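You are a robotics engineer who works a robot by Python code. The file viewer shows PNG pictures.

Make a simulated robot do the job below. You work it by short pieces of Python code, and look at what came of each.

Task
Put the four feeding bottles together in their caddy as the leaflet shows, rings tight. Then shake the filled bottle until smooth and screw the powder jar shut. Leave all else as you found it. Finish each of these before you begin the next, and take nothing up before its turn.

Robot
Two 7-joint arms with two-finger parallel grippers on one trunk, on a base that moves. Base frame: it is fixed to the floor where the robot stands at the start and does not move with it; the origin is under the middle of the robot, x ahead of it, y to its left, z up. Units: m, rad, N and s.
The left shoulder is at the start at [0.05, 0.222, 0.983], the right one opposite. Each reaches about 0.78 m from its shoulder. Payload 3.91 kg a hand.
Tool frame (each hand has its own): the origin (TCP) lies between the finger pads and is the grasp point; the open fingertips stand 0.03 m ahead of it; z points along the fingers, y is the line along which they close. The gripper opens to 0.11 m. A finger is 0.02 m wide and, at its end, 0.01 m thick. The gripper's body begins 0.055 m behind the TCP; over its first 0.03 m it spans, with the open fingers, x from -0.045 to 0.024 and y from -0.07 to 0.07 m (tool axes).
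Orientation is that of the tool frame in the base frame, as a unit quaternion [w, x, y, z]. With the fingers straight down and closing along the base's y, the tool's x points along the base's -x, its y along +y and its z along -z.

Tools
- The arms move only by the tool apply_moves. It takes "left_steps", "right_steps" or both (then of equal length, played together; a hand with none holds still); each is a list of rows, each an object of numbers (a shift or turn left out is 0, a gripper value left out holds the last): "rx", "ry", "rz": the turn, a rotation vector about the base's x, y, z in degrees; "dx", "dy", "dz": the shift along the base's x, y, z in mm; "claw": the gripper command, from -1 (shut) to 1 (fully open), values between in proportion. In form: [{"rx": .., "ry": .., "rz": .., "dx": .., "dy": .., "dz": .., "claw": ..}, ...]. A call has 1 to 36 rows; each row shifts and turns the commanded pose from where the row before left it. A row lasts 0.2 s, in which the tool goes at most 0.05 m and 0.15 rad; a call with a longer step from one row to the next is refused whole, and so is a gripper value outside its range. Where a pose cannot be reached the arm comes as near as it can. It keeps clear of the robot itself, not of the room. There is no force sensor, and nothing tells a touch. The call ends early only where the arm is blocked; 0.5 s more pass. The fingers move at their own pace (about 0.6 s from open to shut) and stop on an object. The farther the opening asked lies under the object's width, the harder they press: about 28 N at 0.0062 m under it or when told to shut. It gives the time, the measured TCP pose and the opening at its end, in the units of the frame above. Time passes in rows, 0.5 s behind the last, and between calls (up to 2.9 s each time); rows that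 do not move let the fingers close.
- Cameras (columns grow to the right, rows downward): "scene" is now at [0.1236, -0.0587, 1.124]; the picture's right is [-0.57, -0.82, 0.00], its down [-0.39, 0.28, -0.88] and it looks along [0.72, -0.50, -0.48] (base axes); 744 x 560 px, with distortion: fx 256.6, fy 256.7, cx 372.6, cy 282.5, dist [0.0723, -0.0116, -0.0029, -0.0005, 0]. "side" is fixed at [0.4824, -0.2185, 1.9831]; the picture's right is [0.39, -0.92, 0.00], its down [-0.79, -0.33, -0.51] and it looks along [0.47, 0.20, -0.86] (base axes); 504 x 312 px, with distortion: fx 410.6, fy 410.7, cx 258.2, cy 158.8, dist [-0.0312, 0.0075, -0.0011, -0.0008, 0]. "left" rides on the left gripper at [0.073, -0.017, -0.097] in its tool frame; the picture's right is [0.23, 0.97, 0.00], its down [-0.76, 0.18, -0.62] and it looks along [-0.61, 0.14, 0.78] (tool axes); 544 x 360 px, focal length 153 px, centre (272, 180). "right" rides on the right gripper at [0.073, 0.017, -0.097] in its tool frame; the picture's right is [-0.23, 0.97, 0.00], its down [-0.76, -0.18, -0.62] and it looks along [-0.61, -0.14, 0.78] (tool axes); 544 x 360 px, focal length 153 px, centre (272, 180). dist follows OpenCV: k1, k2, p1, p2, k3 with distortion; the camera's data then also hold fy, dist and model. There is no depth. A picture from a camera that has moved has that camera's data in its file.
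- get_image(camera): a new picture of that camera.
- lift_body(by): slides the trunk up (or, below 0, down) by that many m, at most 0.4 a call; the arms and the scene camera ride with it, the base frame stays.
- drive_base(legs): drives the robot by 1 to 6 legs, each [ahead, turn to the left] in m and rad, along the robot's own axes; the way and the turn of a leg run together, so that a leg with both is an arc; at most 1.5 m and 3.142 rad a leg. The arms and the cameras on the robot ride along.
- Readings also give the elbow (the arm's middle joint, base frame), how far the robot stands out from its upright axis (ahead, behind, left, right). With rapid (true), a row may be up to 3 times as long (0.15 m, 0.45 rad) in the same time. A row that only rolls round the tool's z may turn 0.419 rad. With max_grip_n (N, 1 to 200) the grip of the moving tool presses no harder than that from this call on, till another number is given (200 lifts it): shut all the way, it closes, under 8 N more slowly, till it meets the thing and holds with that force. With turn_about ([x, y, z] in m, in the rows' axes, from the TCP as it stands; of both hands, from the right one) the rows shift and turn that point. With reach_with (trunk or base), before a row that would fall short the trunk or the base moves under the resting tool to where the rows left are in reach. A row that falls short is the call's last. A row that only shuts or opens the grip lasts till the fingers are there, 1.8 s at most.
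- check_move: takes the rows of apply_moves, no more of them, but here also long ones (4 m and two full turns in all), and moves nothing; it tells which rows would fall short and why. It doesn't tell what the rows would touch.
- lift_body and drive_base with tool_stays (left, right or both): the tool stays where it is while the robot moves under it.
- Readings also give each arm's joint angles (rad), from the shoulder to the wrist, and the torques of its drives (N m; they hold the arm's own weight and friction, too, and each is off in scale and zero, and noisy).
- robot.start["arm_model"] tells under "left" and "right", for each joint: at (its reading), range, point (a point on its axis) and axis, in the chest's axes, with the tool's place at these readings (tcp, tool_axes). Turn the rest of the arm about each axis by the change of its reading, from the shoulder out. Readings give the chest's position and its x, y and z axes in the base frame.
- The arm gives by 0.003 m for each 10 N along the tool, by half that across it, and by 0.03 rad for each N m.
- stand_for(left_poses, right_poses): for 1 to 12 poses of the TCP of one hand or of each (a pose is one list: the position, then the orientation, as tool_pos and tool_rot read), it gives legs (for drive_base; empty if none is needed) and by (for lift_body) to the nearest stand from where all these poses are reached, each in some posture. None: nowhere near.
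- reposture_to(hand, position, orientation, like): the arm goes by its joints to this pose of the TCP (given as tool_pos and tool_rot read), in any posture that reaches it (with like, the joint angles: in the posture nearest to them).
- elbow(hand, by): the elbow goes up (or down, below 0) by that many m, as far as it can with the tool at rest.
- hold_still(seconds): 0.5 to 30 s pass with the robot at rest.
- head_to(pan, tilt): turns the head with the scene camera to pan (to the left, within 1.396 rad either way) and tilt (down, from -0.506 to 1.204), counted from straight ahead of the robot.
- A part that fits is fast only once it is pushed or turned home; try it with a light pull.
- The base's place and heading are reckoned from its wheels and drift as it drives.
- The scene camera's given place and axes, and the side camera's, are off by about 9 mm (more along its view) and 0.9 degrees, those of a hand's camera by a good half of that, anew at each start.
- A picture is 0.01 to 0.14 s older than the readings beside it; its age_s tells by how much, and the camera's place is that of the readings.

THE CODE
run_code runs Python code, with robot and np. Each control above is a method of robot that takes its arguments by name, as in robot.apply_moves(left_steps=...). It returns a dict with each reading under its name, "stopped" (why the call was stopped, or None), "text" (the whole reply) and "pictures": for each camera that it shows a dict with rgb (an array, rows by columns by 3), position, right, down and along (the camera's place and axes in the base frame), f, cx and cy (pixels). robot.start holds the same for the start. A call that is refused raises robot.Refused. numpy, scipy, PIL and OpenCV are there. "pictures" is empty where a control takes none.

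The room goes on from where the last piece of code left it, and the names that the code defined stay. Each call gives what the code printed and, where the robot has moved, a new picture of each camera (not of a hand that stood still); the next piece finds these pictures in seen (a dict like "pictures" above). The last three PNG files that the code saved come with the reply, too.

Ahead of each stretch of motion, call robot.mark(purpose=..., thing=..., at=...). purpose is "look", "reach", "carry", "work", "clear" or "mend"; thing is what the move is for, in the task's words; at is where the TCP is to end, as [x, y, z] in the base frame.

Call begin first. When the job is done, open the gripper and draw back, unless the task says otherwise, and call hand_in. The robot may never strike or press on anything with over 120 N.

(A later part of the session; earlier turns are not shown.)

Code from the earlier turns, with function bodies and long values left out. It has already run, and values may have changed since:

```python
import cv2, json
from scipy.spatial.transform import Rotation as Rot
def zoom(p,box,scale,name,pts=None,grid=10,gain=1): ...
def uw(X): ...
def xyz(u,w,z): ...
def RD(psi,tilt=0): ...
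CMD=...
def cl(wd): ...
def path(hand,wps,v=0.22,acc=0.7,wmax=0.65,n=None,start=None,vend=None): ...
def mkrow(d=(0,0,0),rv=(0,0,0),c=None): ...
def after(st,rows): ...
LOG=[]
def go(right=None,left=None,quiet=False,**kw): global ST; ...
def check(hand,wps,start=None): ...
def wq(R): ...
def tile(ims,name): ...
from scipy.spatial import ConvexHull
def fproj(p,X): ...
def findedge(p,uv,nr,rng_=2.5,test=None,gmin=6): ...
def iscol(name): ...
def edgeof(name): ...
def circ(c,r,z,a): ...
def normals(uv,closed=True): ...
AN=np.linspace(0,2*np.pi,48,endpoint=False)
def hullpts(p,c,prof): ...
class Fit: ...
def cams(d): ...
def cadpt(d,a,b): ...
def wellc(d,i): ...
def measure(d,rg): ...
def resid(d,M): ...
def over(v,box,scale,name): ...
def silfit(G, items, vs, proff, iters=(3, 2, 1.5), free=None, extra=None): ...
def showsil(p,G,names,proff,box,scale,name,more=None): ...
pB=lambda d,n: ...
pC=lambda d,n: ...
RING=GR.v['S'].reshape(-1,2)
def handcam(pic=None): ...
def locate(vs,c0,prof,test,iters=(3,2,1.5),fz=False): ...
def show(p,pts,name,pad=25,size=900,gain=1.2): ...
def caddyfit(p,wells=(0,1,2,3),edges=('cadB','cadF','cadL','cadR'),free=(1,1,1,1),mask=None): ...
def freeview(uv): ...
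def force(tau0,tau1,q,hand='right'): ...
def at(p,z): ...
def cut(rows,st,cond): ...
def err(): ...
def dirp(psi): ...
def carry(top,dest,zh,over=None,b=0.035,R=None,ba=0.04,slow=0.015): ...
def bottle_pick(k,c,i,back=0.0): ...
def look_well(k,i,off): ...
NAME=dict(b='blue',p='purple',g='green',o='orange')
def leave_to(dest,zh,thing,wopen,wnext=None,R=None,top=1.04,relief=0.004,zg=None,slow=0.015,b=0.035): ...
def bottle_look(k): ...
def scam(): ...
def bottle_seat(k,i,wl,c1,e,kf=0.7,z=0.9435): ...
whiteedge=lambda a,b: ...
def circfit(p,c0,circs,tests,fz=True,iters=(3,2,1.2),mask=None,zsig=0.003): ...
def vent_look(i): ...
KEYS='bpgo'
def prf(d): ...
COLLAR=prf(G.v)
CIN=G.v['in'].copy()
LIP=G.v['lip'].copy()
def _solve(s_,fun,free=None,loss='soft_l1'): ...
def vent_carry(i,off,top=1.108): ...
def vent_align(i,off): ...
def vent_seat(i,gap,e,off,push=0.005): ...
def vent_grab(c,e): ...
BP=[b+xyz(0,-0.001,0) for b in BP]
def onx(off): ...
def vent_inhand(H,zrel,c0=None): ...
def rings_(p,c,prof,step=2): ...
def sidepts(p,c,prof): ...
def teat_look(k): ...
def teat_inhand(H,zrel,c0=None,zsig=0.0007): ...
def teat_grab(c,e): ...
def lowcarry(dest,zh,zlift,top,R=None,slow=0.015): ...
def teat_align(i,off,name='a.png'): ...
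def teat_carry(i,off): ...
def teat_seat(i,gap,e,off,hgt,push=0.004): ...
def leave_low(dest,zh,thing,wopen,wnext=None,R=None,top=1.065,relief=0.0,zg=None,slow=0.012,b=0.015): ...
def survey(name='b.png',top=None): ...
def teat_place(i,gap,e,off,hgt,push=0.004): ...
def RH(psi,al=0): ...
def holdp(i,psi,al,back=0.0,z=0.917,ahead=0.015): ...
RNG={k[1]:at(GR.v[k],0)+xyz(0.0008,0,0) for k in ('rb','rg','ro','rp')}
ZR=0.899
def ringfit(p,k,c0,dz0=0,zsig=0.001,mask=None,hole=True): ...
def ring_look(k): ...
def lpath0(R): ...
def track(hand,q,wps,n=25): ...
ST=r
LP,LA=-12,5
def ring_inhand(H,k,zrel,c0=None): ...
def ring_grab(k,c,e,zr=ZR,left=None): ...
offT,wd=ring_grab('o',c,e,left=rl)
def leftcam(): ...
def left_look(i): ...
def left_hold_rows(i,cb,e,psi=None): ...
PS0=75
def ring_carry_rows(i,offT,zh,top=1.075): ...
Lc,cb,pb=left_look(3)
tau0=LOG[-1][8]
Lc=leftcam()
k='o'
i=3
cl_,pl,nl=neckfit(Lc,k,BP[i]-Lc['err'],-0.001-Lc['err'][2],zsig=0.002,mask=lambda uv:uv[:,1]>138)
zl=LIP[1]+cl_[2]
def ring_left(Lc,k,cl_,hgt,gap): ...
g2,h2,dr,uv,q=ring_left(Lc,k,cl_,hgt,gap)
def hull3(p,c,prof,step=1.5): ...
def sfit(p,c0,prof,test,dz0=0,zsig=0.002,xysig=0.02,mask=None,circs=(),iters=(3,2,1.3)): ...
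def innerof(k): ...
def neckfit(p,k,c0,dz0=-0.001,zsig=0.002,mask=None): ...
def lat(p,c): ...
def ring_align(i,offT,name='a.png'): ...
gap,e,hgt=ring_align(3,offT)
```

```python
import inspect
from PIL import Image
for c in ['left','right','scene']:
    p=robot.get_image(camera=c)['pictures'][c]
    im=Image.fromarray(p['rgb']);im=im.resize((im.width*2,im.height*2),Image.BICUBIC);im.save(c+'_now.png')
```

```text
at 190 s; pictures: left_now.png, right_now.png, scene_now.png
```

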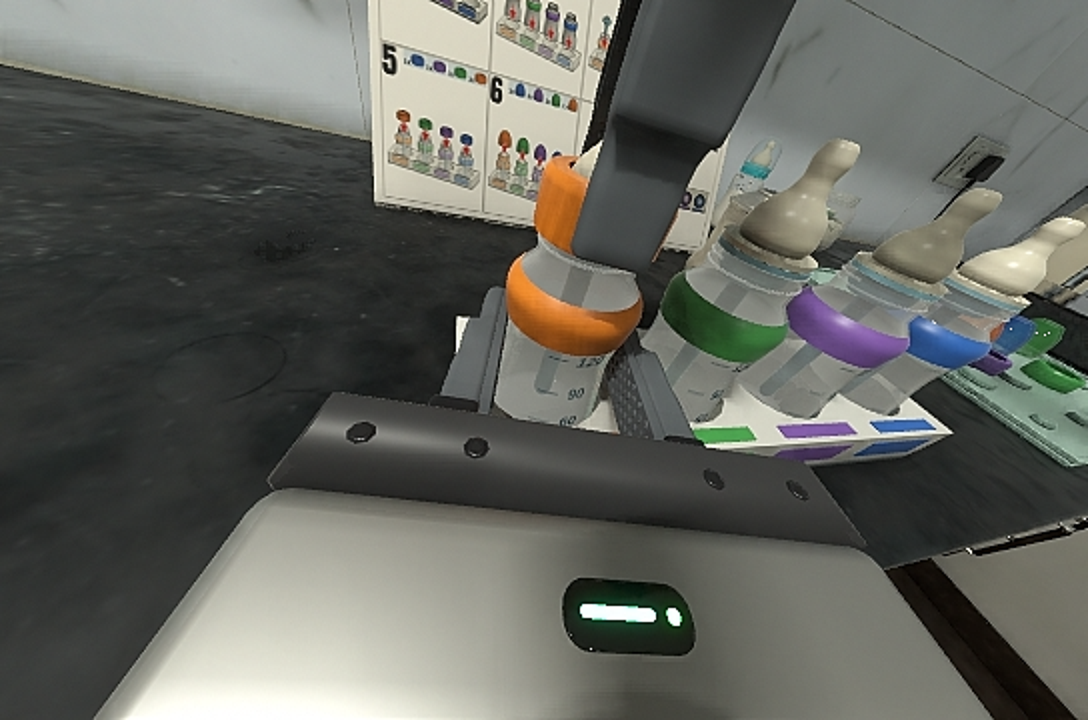

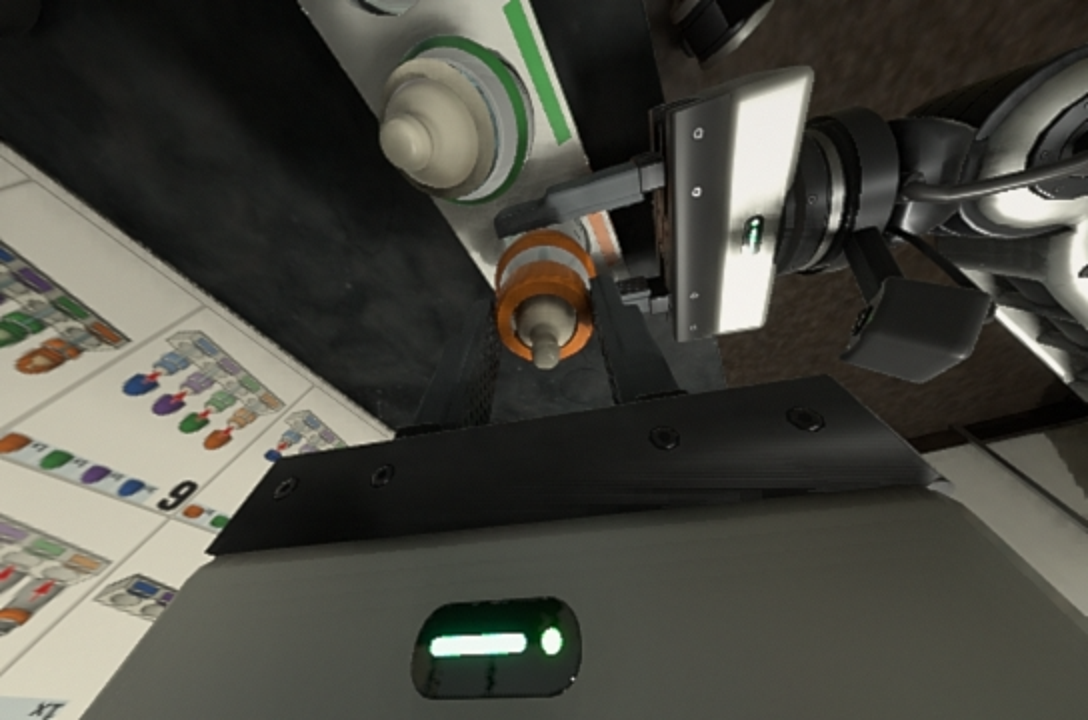

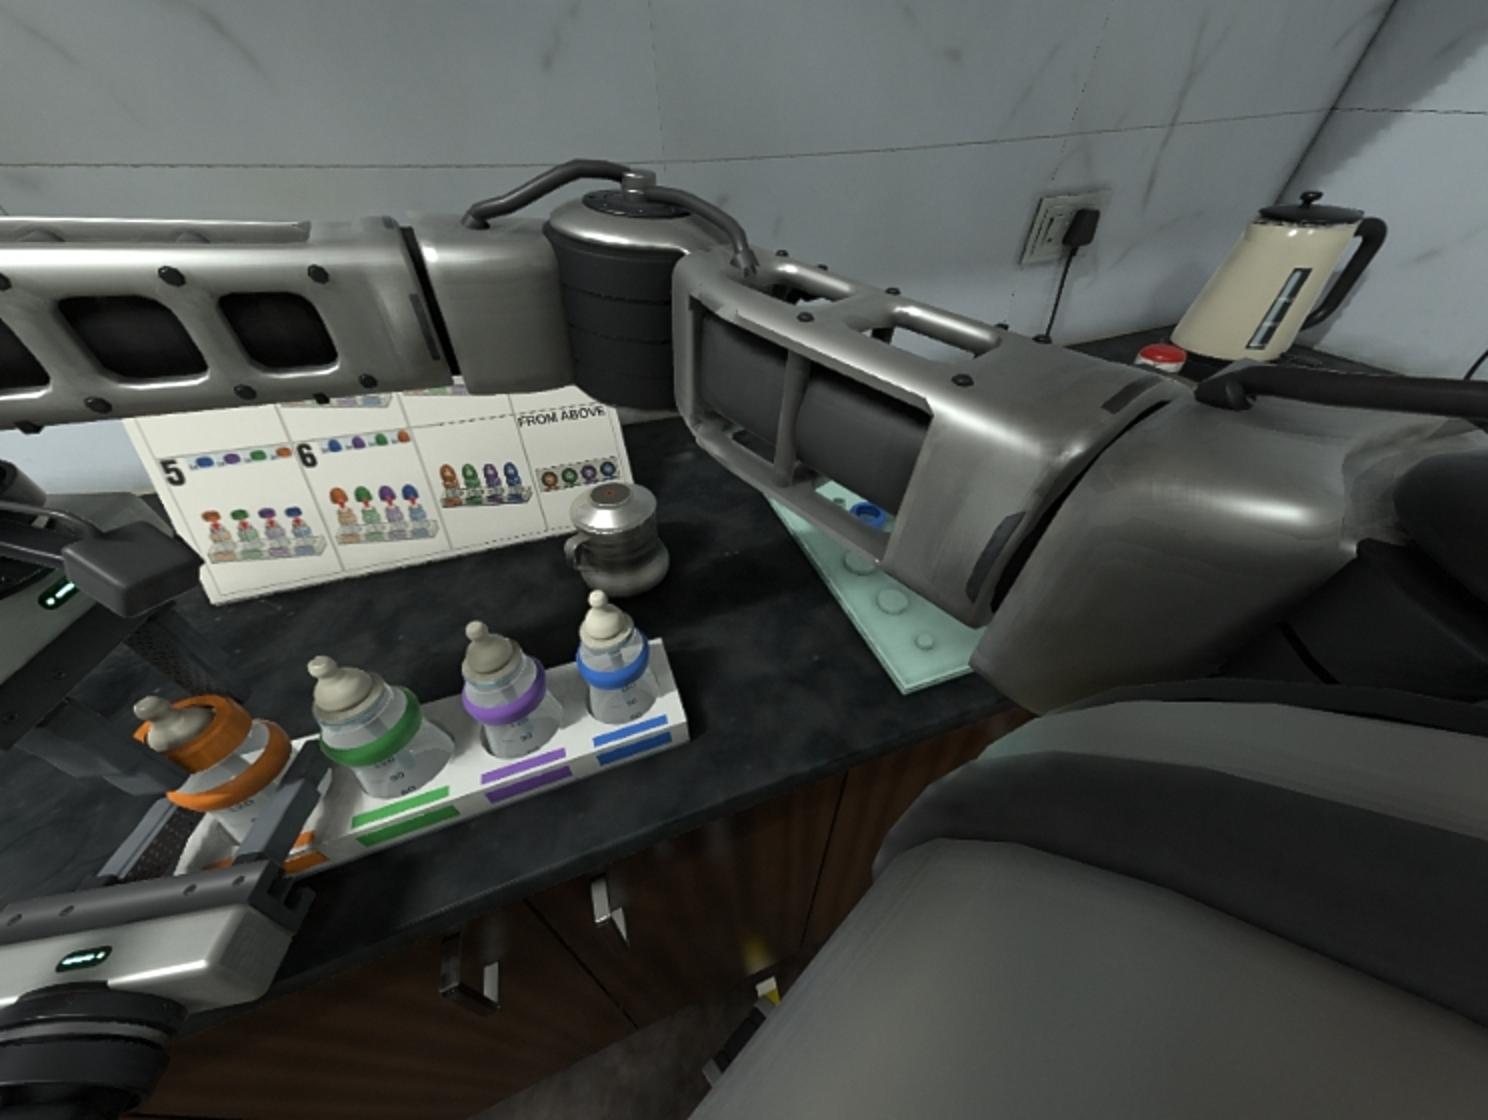

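```python
p=CMD['right'][0]
robot.mark(purpose='carry',thing='orange ring',at=(p+[0,0,-0.007]).tolist())
g=xyz(-0.0001,0.0004,0)
r=go([mkrow(g+[0,0,-0.002]),mkrow((0,0,-0.002)),mkrow((0,0,-0.002)),mkrow((0,0,-0.001))])
print('F',force(tau0,r['right_joint torques'],r['right_joint angles']))
gap,e,hL=ring_align(3,offT)
```

```text
right t 190.6 uwz [0.5649 0.1253 0.9949] err mm [-1.6  0.1  1.4] deg [0.1  0.06 0.11] width 0.0419 q [1.62, 0.063, -1.531, 1.398, -1.527, 1.62, -2.742] tau [12.19, 0.66, 4.31, -0.32, -0.09, -0.08, 0.0] chest z 1.1529
F [ 0.5944  2.4068 -5.1822]
right [0.0003 0.0011] 0.0131 [57, 19] left [ 0.0037 -0.0012] 0.0134 [45] err [-0.0012  0.0003  0.0016] GAP [0.0001 0.0005]
at 191 s; pictures: scene, right, side, a.png
```

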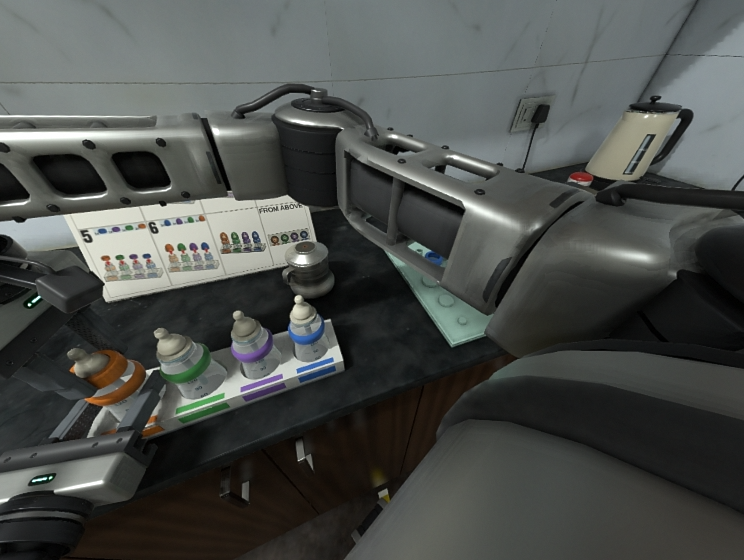

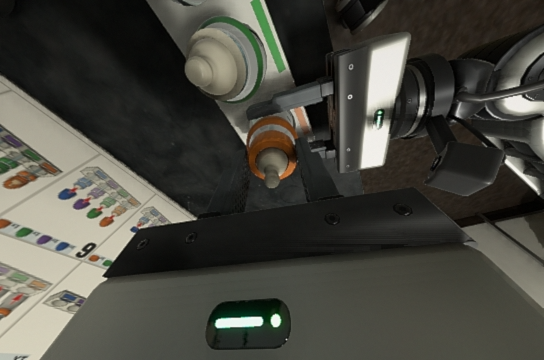

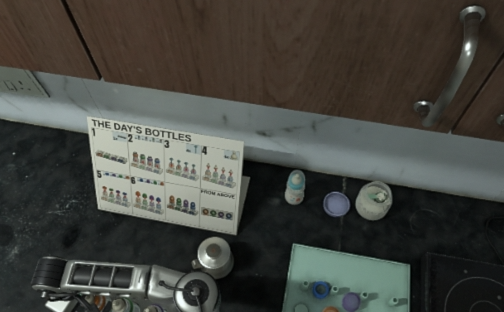

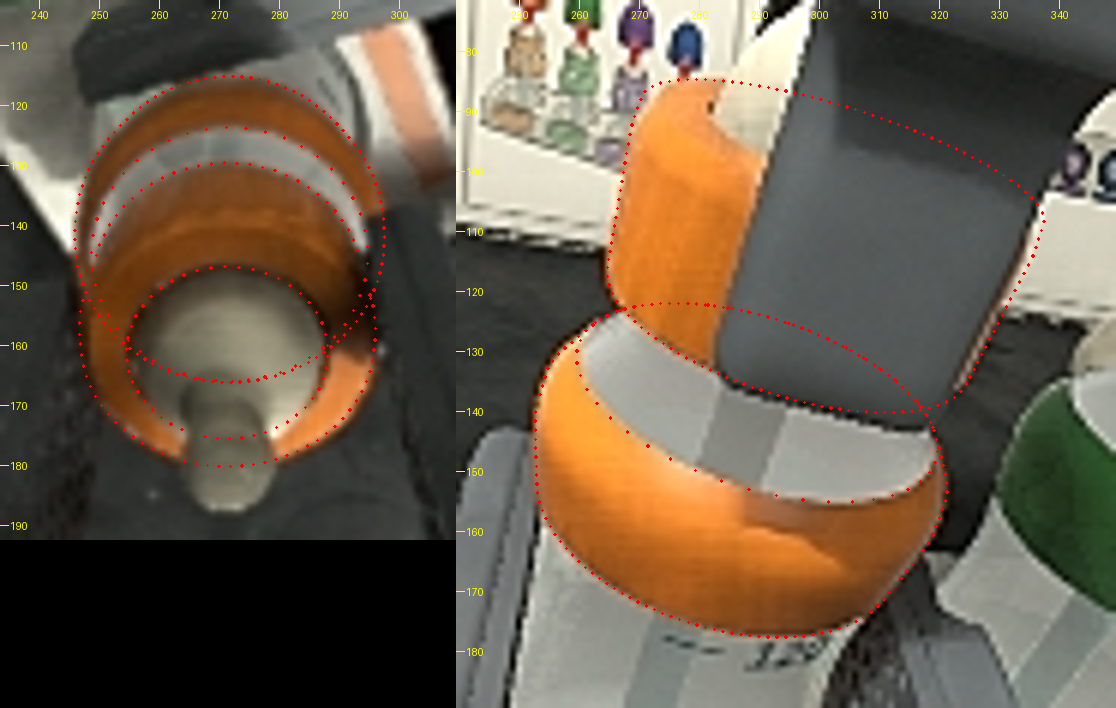

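```python
def screw(deg,dz,offT=None,step=20,ramp=True,hand='right'):
    n=int(np.ceil(abs(deg)/step));w=np.ones(n+ (1 if ramp else 0))
    if ramp: w[0]=w[-1]=0.5
    w/=w.sum()
    p,R,c=CMD[hand];rows=[]
    off=np.zeros(3) if offT is None else at(R.apply(offT),0)
    for f in w:
        dR=Rot.from_rotvec([0,0,np.radians(deg*f)]);o2=dR.apply(off)
        rows.append(mkrow(off-o2+[0,0,dz*f],dR.as_rotvec()));off=o2
    return rows
robot.mark(purpose='work',thing='orange ring',at=(CMD['right'][0]+[0,0,-0.002]).tolist())
rows=screw(-160,-0.0015,offT)
try:
    r=go(rows)
    print('F',force(tau0,r['right_joint torques'],r['right_joint angles']), r['left_joint torques'],r['left_tool_pos'],r['left_width'])
except robot.Refused as ex: print('refused',ex)
```

```text
right t 192.9 uwz [0.5639 0.1273 0.9935] err mm [-2.5  0.5  1.5] deg [-0.09 -0.08  0.01] width 0.0419 q [1.644, 0.054, -1.566, 1.388, -1.501, 1.593, 0.051] tau [13.0, 0.43, 4.83, -0.87, -0.03, -0.26, 0.06] chest z 1.1528
F [ 2.0365  5.8654 -3.2287] [7.87, 1.59, 5.5, 4.61, -0.86, -0.18, -0.05] [0.5168, 0.2379, 0.9194] 0.0465
at 193 s; pictures: scene, right, side
```

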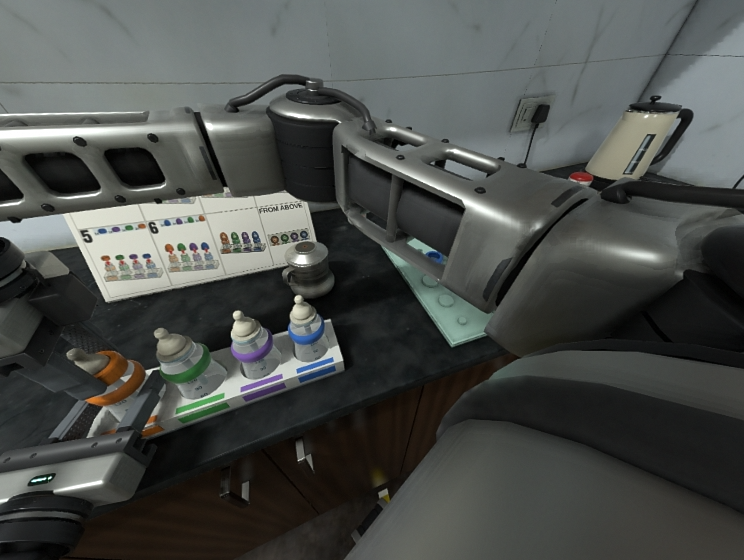

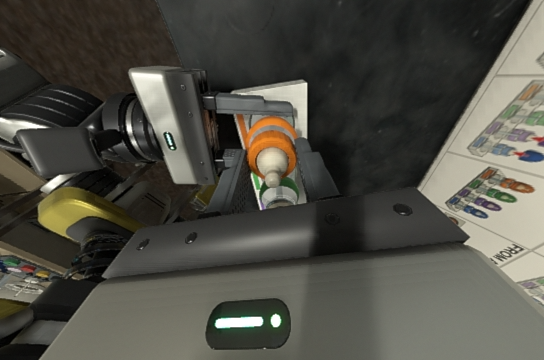

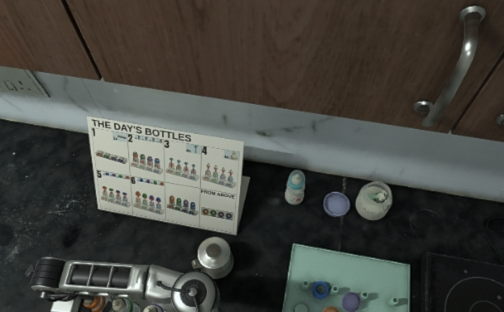

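```python
def ring_h(i,h0,name='a.png'):
    k=KEYS[i];Lc=leftcam()
    cl_,pl,nl=neckfit(Lc,k,BP[i]-Lc['err'],-0.001-Lc['err'][2],zsig=0.002,mask=lambda uv:uv[:,1]>148)
    cr,pr,nr_=sfit(Lc,cl_,RING,edgeof(k),LIP[1]+cl_[2]+h0-0.883,zsig=0.003,xysig=0.0005)
    hL=0.883+cr[2]-(LIP[1]+cl_[2])
    print('ring top over lip',round(hL,4),'gap',uw(at(cl_-cr,0)),nr_)
    return hL,show(Lc,pl+pr,name,pad=25,size=800,gain=1)
ring_h(3,0.0117)
```

```text
ring top over lip 0.0101 gap [ 0.0003 -0.0003  0.    ] [52]
at 193 s; pictures: a.png
```

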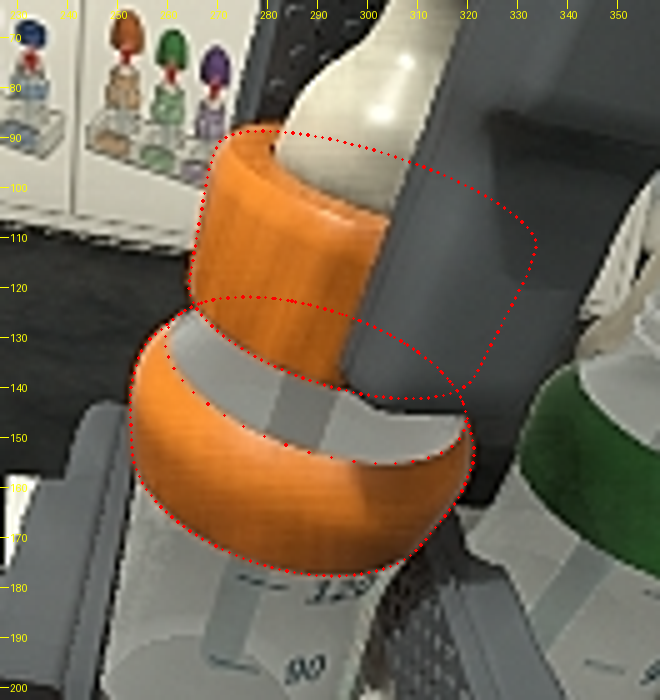

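```python
robot.mark(purpose='work',thing='orange ring',at=(CMD['right'][0]+[0,0,-0.0015]).tolist())
rows=screw(-160,-0.0012,None)
for r_ in rows:
    d=xyz(0.0002,-0.0008,0)/len(rows);r_['dx']+=d[0]*1e3;r_['dy']+=d[1]*1e3
r=go(rows)
print('F',force(tau0,r['right_joint torques'],r['right_joint angles']), r['left_joint torques'],r['left_tool_pos'],r['left_width'])
ring_h(3,0.0095)
```

```text
right t 195.0 uwz [0.5645 0.1267 0.9913] err mm [-2.1  0.7  0.5] deg [-0.14 -0.18  0.2 ] width 0.0419 q [1.717, 0.054, -1.656, 1.389, -1.412, 1.525, 2.831] tau [12.84, 0.26, 4.7, -0.34, 0.17, -0.42, 0.04] chest z 1.1493
F [ 0.6152  3.9592 -3.8718] [7.86, 1.13, 5.61, 5.28, -1.04, -0.01, -0.02] [0.5167, 0.238, 0.9194] 0.0465
ring top over lip 0.0085 gap [ 0.0003 -0.0004  0.    ] [58]
at 195 s; pictures: scene, right, side, a.png
```

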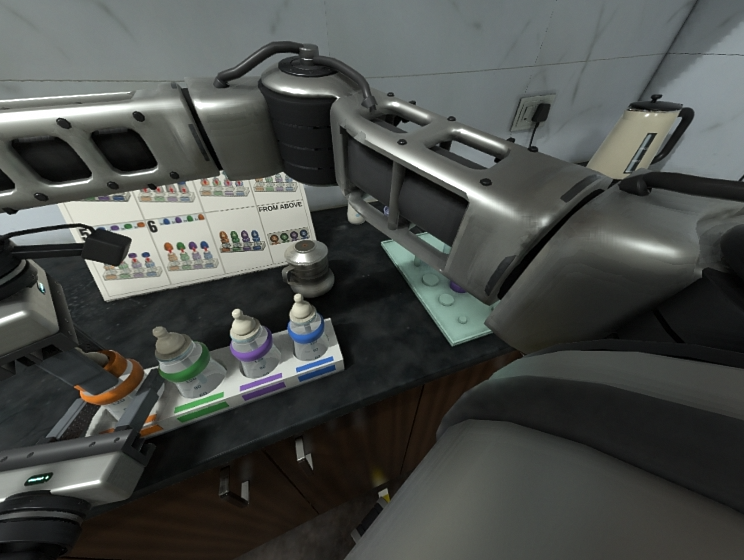

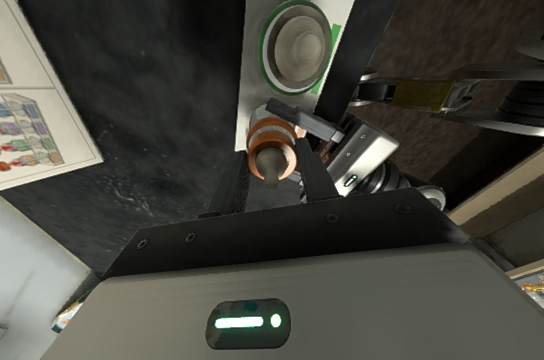

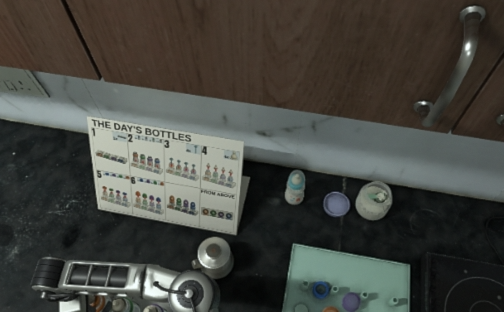

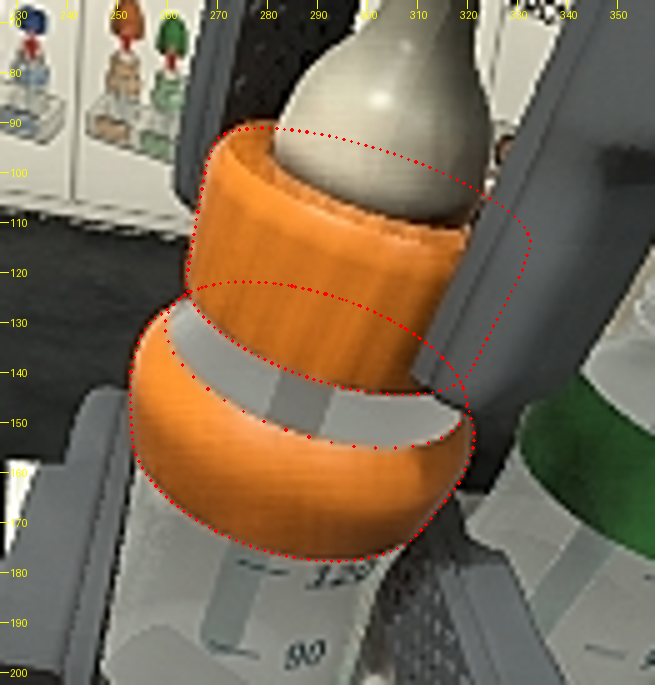

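```python
robot.mark(purpose='work',thing='orange ring',at=(CMD['right'][0]+[0,0,-0.0015]).tolist())
rows=[mkrow(xyz(0.0003,-0.0003,0.0005),c=cl(0.054)),mkrow()]+screw(290,0,None,step=23.5)+[mkrow(c=cl(0.046)),mkrow(c=-1)]
r=go(rows)
print('F',force(tau0,r['right_joint torques'],r['right_joint angles']), r['left_joint torques'],r['left_tool_pos'],r['left_width'])
r=go(screw(-170,-0.0018,None))
print('F',force(tau0,r['right_joint torques'],r['right_joint angles']), r['left_joint torques'],r['left_tool_pos'],r['left_width'])
ring_h(3,0.007)
```

```text
right t 200.4 uwz [0.5656 0.1259 0.9907] err mm [-1.2  0.2 -0.6] deg [ 0.08  0.14 -0.  ] width 0.0418 q [1.62, 0.061, -1.532, 1.395, -1.529, 1.616, -2.217] tau [14.19, 0.39, 5.99, -0.31, 0.06, -0.02, -0.03] chest z 1.1493
F [0.3737 3.2932 0.494 ] [7.28, 2.24, 5.51, 4.32, -0.67, -0.33, 0.01] [0.5168, 0.2379, 0.9195] 0.0465
right t 202.8 uwz [0.5655 0.1275 0.9894] err mm [-1.3  1.8 -0.1] deg [ 0.04 -0.11  1.42] width 0.0424 q [1.684, 0.056, -1.604, 1.391, -1.459, 1.564, 0.723] tau [13.54, 0.73, 5.11, -1.07, 0.25, -0.07, 0.92] chest z 1.1448
F [-0.1833  4.5962 -1.4293] [7.53, 2.41, 6.41, 3.29, -0.64, -1.34, 0.16] [0.5149, 0.2362, 0.9186] 0.0467
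ring top over lip 0.0077 gap [0.001  0.0002 0.    ] [46]
at 203 s; pictures: scene, right, left, side, a.png
```

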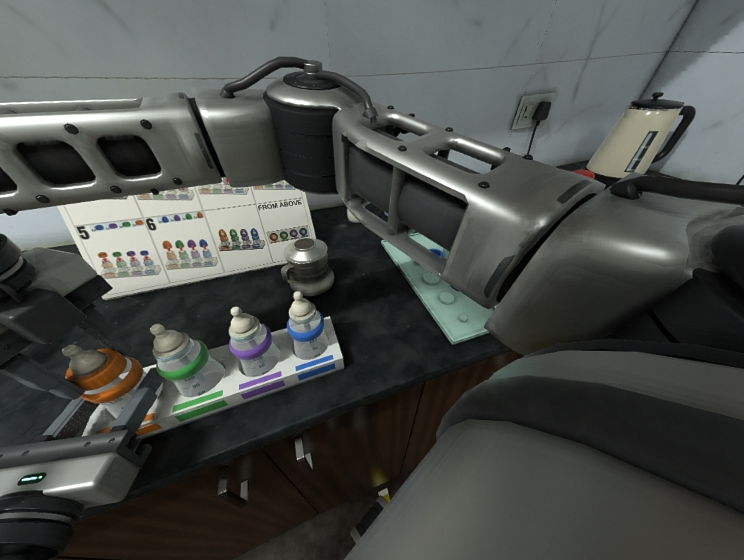

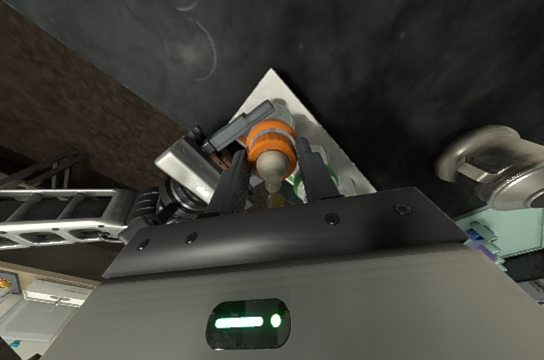

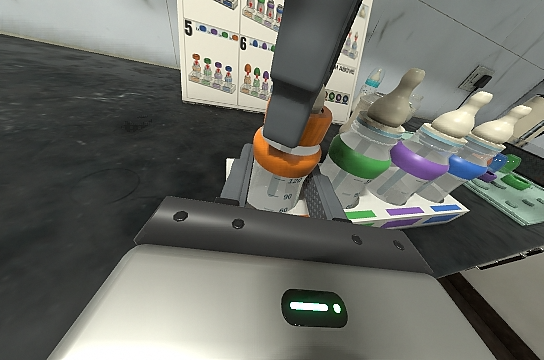

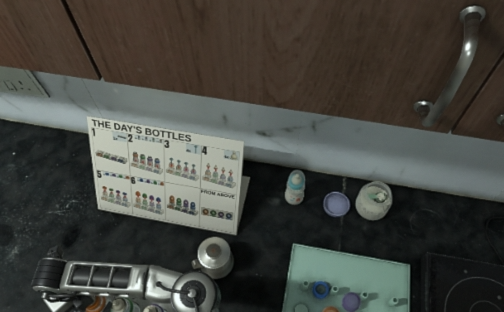

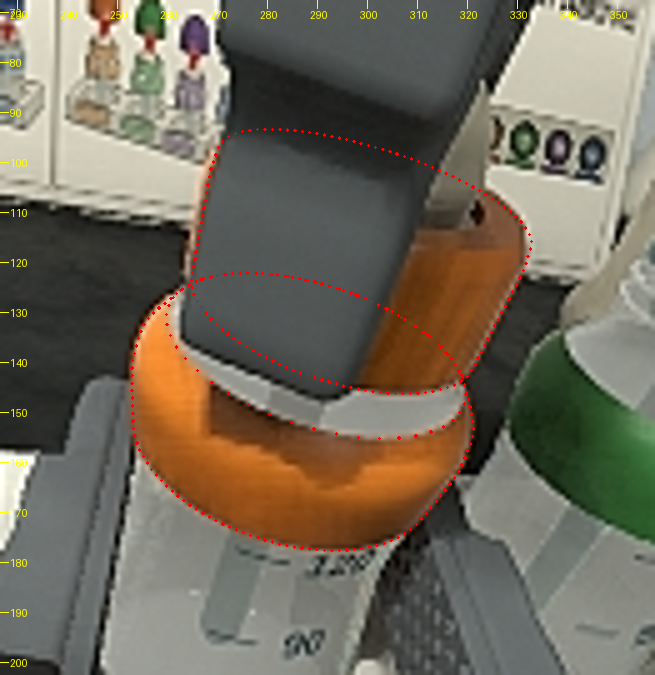

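```python
b4=robot.get_image(camera='left')['pictures']['left'];b4r=robot.get_image(camera='right')['pictures']['right']
robot.mark(purpose='work',thing='orange ring',at=CMD['right'][0].tolist())
r=go(screw(-20,0,None,step=10))
print('F',force(tau0,r['right_joint torques'],r['right_joint angles']), r['left_joint torques'],r['left_tool_pos'],r['left_width'])
af=robot.get_image(camera='left')['pictures']['left'];afr=robot.get_image(camera='right')['pictures']['right']
tile([zoom(b4,(240,80,340,220),6,'a.png'),zoom(af,(240,80,340,220),6,'a.png')],'a.png')
tile([zoom(b4r,(230,100,320,200),6,'b.png',gain=1.3),zoom(afr,(230,100,320,200),6,'b.png',gain=1.3)],'b.png')
```

```text
right t 203.8 uwz [0.5648 0.1263 0.9896] err mm [-2.1  0.6  0.1] deg [ 0.18 -0.31  2.21] width 0.0418 q [1.691, 0.061, -1.613, 1.401, -1.452, 1.555, 1.063] tau [13.88, 1.76, 5.86, -0.92, 0.5, -0.12, 1.16] chest z 1.1447
F [-1.4038 -0.1219  0.1253] [7.9, 3.68, 6.05, 3.65, -0.38, -1.56, 0.2] [0.5147, 0.2361, 0.9187] 0.0467
at 204 s; pictures: scene, right, side, a.png, b.png
```

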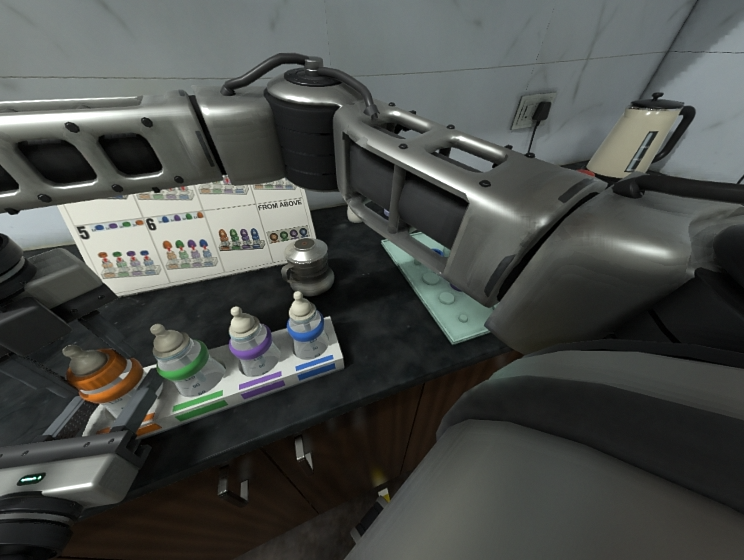

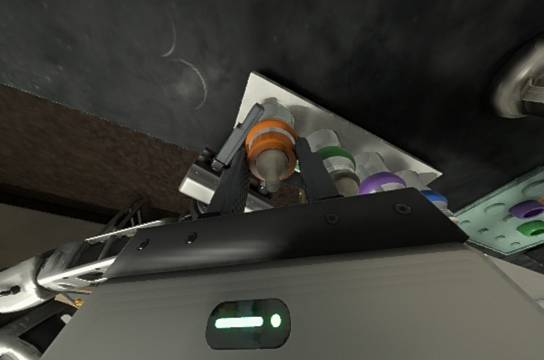

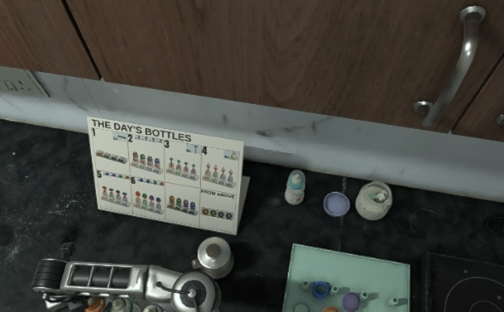

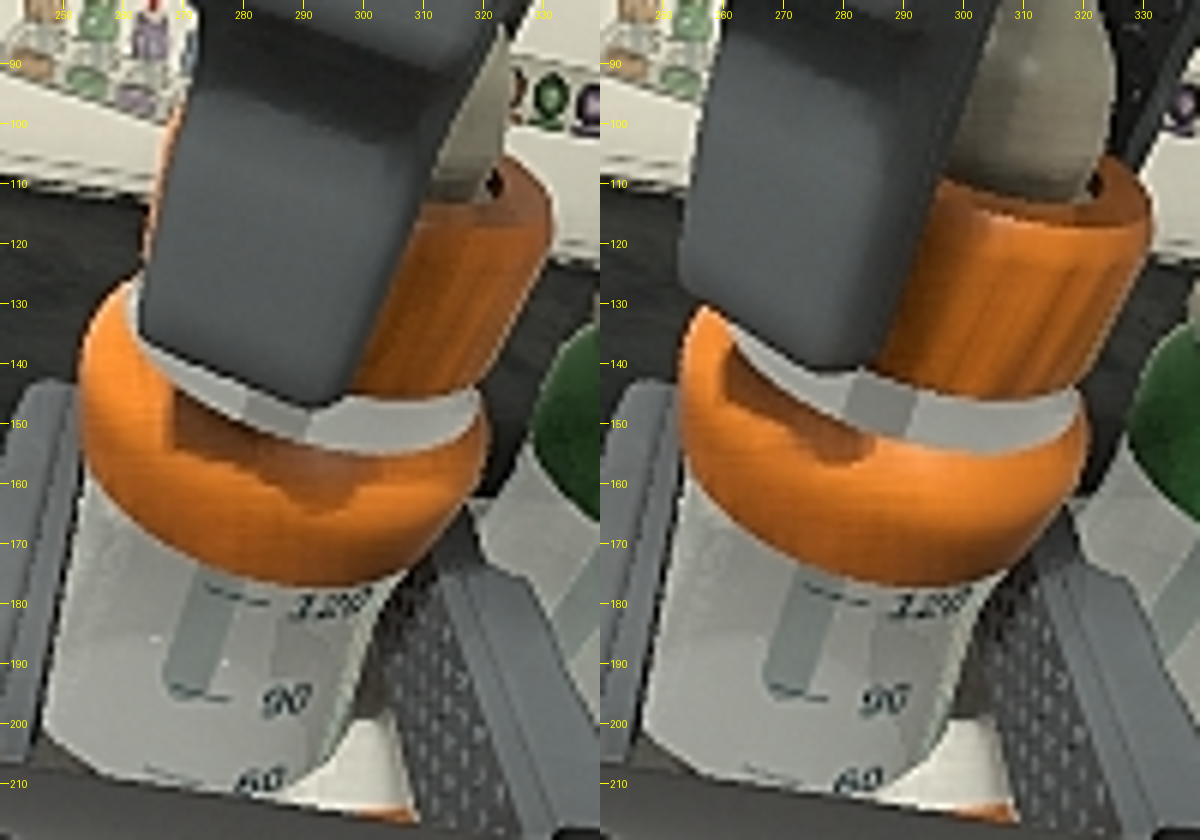

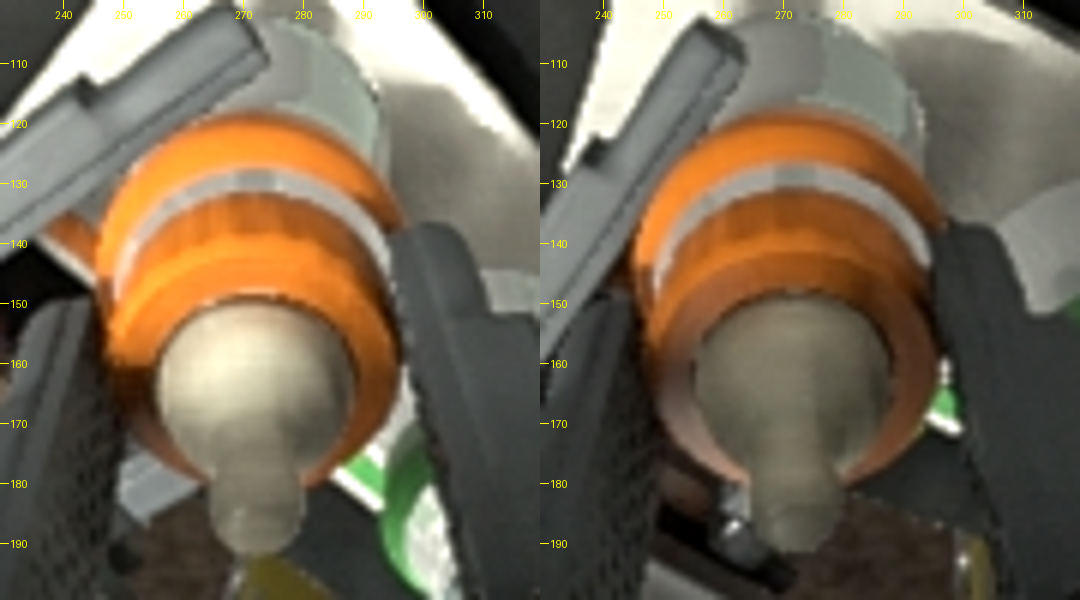

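```python
def left_shift_wps(i,j):
    return [dict(p=holdp(i,LP,LA,0.058),b=0.012),dict(p=holdp(j,LP,LA,0.058),b=0.01),dict(p=holdp(j,LP,LA,0.05))]
print(uw(CMD['left'][0]),uw(holdp(3,LP,LA)))
print(check('left',left_shift_wps(3,2)+[dict(p=holdp(2,LP,LA))]+left_shift_wps(2,1)+[dict(p=holdp(1,LP,LA))]+left_shift_wps(1,0)+[dict(p=holdp(0,LP,LA))]))
print({k:uw(v) for k,v in RNG.items()})
```

```text
[0.5531 0.1304 0.9188] [0.5517 0.1293 0.9183]
left hand would fall short: row 10 (row 10: the arm would meet the robot's body; short by 0.007 m and 0.0 rad; another posture of the arm reaches the last pose; with reach_with the robot looks for a place from which the rows are in reach)
{'b': array([ 0.7214, -0.4213,  0.    ]), 'g': array([ 0.5964, -0.5315,  0.    ]), 'o': array([ 0.5964, -0.6078,  0.    ]), 'p': array([ 0.6229, -0.429 ,  0.    ])}
at 204 s; pictures: scene, side
```

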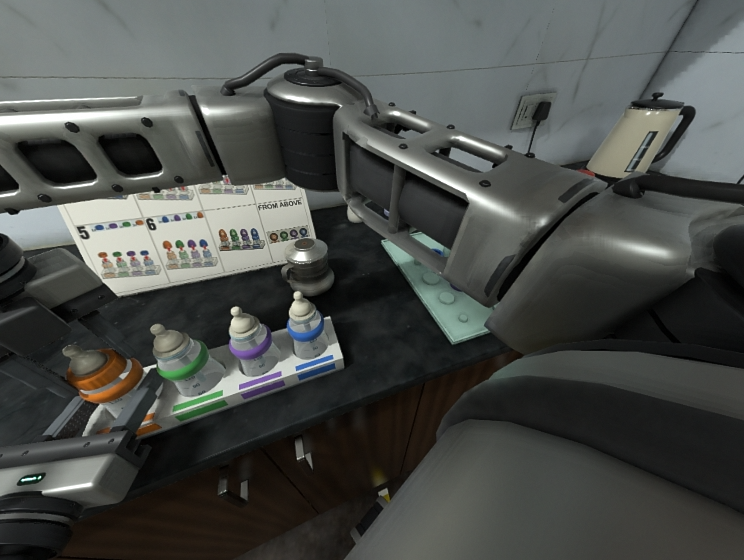

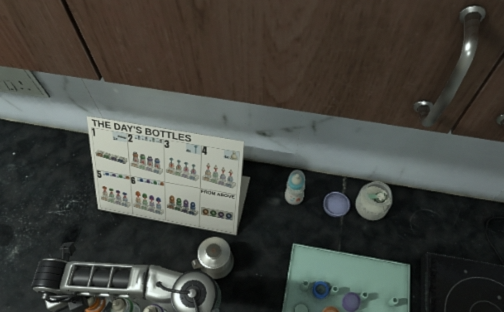

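```python
def next_ring(i,j,psi,zh=0.928,lw=None,zr=ZR):
    k=KEYS[j];dest=RNG[k]
    rows=[mkrow(c=cl(0.056)),mkrow()];st=after(CMD['right'],rows);top=1.065
    w=[dict(p=at(st[0],top),b=0.015),dict(p=xyz(0.585,-0.22,top),b=0.08),dict(p=at(dest,zh+0.042),b=0.025,R=RD(psi)),dict(p=at(dest,zh+0.012),b=0),dict(p=at(dest,zh),v=0.05)]
    w[1]['R']=Rot.concatenate([st[1],RD(psi)]).mean()
    rr=rows+path('right',w,start=st)
    lr=[mkrow(),mkrow(),mkrow(c=cl(0.062)),mkrow()];sl=after(CMD['left'],lr)
    lr+=path('left',lw or left_shift_wps(i,j),start=sl,v=0.08)
    robot.mark(purpose='reach',thing=NAME[j]+' ring',at=at(dest,zr).tolist())
    print(len(rr),len(lr))
    return go(rr,lr)
print(NAME)
r=next_ring(3,2,-45)
c,e=ring_look('g')
Lc,cb,pb=left_look(2);show(Lc,pb,'b.png',pad=60,size=800,gain=1)
```

```text
{'b': 'blue', 'p': 'purple', 'g': 'green', 'o': 'orange'}
Traceback (most recent call last):
  File "code98", line 13, in <module>
    r=next_ring(3,2,-45)
  File "code98", line 9, in next_ring
    robot.mark(purpose='reach',thing=NAME[j]+' ring',at=at(dest,zr).tolist())
                                     ~~~~^^^
KeyError: 2
at 204 s; pictures: none, as the robot has not moved
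```

```python
NAME.update({i:NAME[k] for i,k in enumerate(KEYS)})
r=next_ring(3,2,-45)
c,e=ring_look('g')
Lc,cb,pb=left_look(2);show(Lc,pb,'b.png',pad=60,size=800,gain=1)
```

```text
22 13
right t 208.8 uwz [ 0.593  -0.5297  0.9275] err mm [-3.3  1.8 -0.5] deg [-0.   -0.   -0.03] width 0.0558 q [1.564, 2.016, -1.646, 1.852, -1.59, 1.494, -2.145] tau [0.76, 0.15, 5.84, -0.05, 0.01, -0.06, -0.01] chest z 1.1399
left t 208.8 uwz [0.5006 0.0673 0.9246] err mm [-0.   1.6  1.9] deg [-0.15 -0.19 -0.29] width 0.0621 q [0.808, 0.761, -1.756, 2.346, -0.841, -1.086, -1.524] tau [6.48, 2.37, 4.22, 4.65, -1.01, -0.16, 0.08] chest z 1.1399
ring [ 0.5989 -0.5315  0.0029] err [-0.003   0.0021 -0.0013] world [ 0.5959 -0.5294  0.0016] map [ 0.5964 -0.5315  0.    ] (75, 48)
left sees bottle [ 0.566   0.0523 -0.0036] [55, 20] err [0.0005 0.0012 0.0031] map [0.5639 0.0522 0.    ]
at 209 s; pictures: scene, right, left, side, a.png, b.png
```

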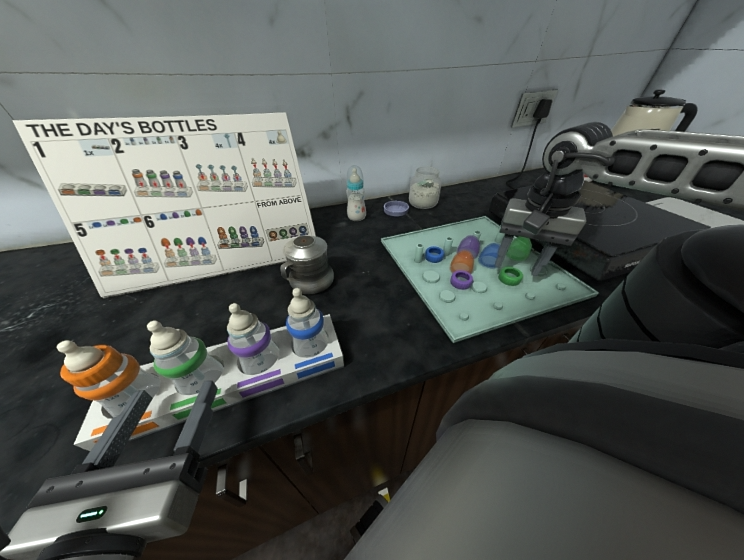

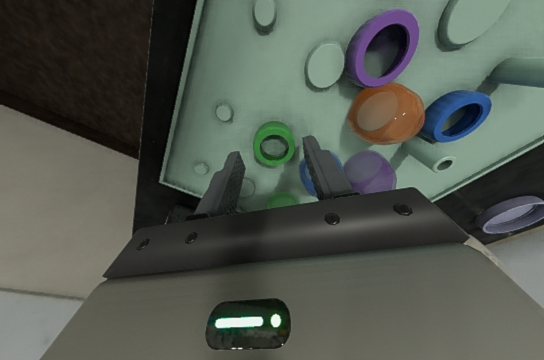

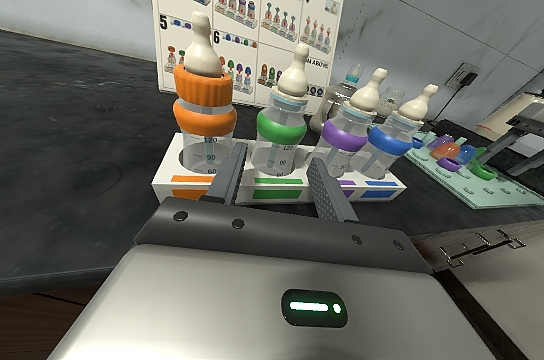

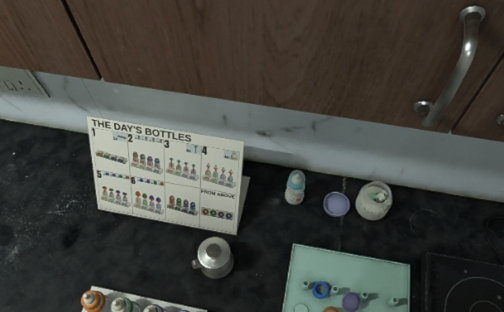

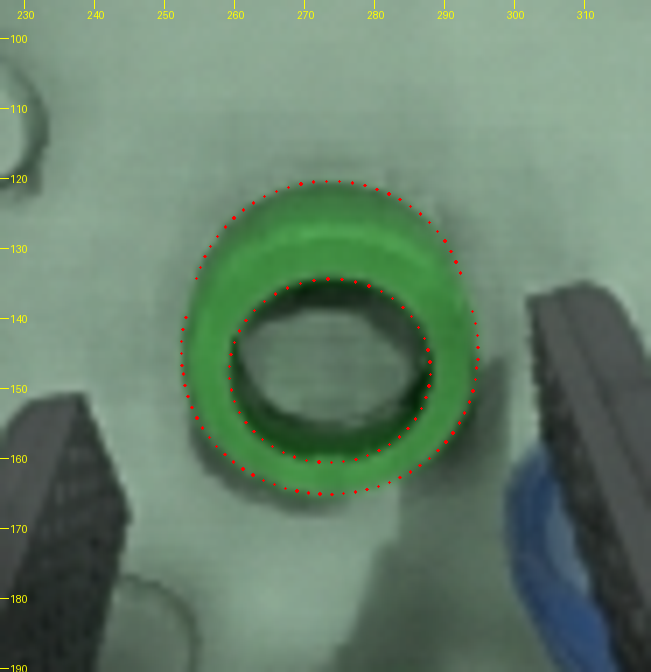

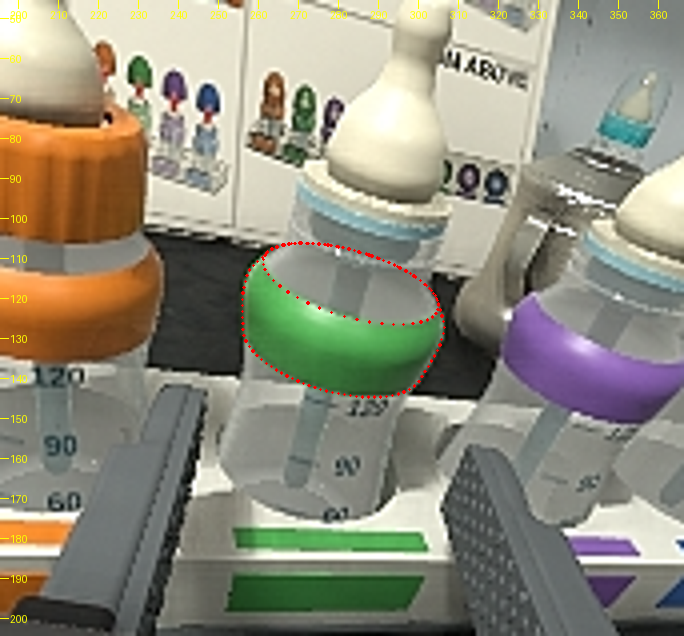

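```python
robot.mark(purpose='reach',thing='green ring',at=at(c,ZR).tolist())
c[2]=0.0018
offT,wd=ring_grab('g',c,e,left=left_hold_rows(2,cb,Lc['err']))
print(offT,wd)
```

```text
right t 211.6 uwz [ 0.5943 -0.5295  0.898 ] err mm [-3.1  0.9 -2.1] deg [-0.05  0.15 -0.03] width 0.0417 q [1.532, 1.99, -1.745, 1.829, -1.609, 1.368, -2.14] tau [1.53, 0.97, 5.93, 0.14, 0.05, 0.02, -0.02] chest z 1.1477
left t 211.6 uwz [0.551  0.0564 0.9178] err mm [-0.6  0.4  0.3] deg [-0.05  0.21  0.19] width 0.0468 q [0.846, 0.642, -1.703, 2.168, -0.764, -1.025, -1.496] tau [7.24, 1.29, 5.12, 4.88, -0.79, -0.2, 0.06] chest z 1.1477
in hand [ 0.0008 -0.0007 -0.0148] (47, 48) err [-0.0023  0.0005 -0.0014]
[-0.0011  0.0001  0.0148] 0.0417
at 212 s; pictures: scene, right, left, side, a.png
```

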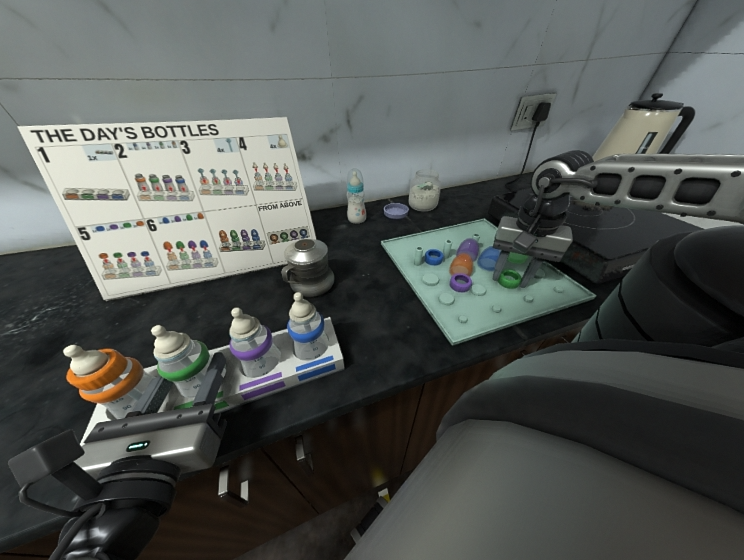

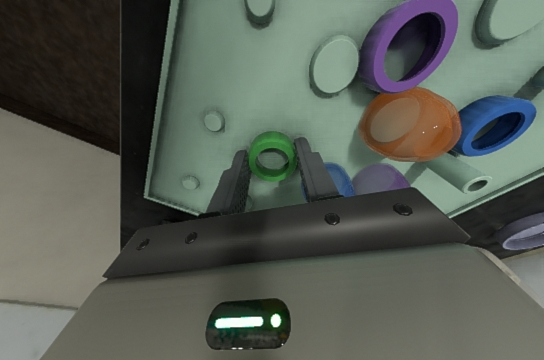

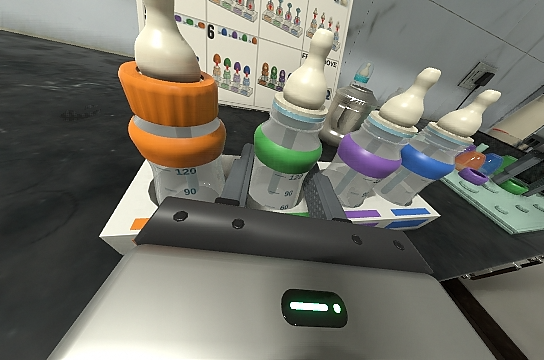

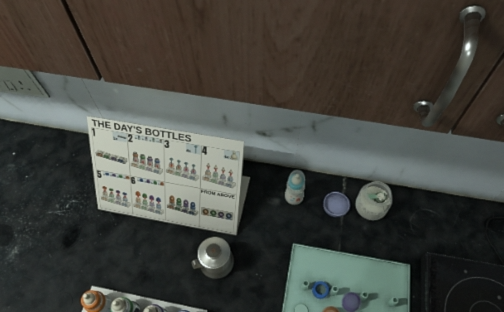

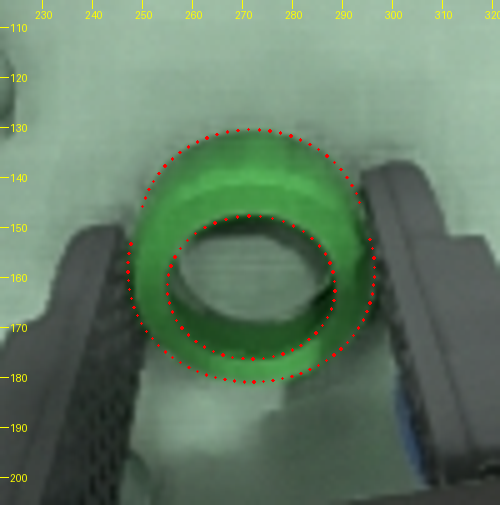

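```python
def ring_carry(i,offT,ps,hover=0.028,bias=xyz(0.001,-0.0008,0)):
    global PS0
    PS0=ps
    zh=LIP[1]+hover+offT[2]
    w=ring_carry_rows(i,offT,zh)
    for x in w[2:]: x['p']=x['p']+bias
    return w
print(LIP)
for ps in (75,70,65,60):
    w=ring_carry(2,offT,ps);t=track('right',np.array(ST['right_joint angles']),w);print(ps,t[-1])
```

```text
[0.0187 0.9675]
75 (array([ 1.61,  0.31, -1.43,  1.71, -1.52,  1.71, -2.67]), np.float64(0.0), array([ 0.6048, -0.2325,  1.1578]))
70 (array([ 1.61,  0.31, -1.44,  1.71, -1.51,  1.71, -2.58]), np.float64(0.0), array([ 0.6048, -0.2326,  1.1588]))
65 (array([ 1.61,  0.31, -1.44,  1.71, -1.51,  1.71, -2.49]), np.float64(0.0), array([ 0.6048, -0.2327,  1.1598]))
60 (array([ 1.62,  0.31, -1.44,  1.71, -1.51,  1.7 , -2.41]), np.float64(0.0), array([ 0.6047, -0.2328,  1.1609]))
at 212 s; pictures: none, as the robot has not moved
```

```python
w=ring_carry(2,offT,78)
robot.mark(purpose='carry',thing='green ring',at=(w[-1]['p']-[0,0,0.016]).tolist())
r=go(path('right',w));tau0=r['right_joint torques']
gap,e,hL=ring_align(2,offT)
```

```text
right t 216.7 uwz [0.5623 0.0508 1.0087] err mm [-2.5  0.5 -1.5] deg [ 0.06 -0.1   0.27] width 0.0417 q [1.632, 0.304, -1.484, 1.71, -1.497, 1.669, -2.719] tau [13.22, 0.66, 6.0, -0.66, -0.01, -0.04, -0.08] chest z 1.1497
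right [0.0025 0.0024] 0.0286 [50, 19] left [0.0045 0.0001] 0.0283 [64] err [-0.0025  0.0013 -0.0012] GAP [0.002  0.0012]
at 217 s; pictures: scene, right, side, a.png
```

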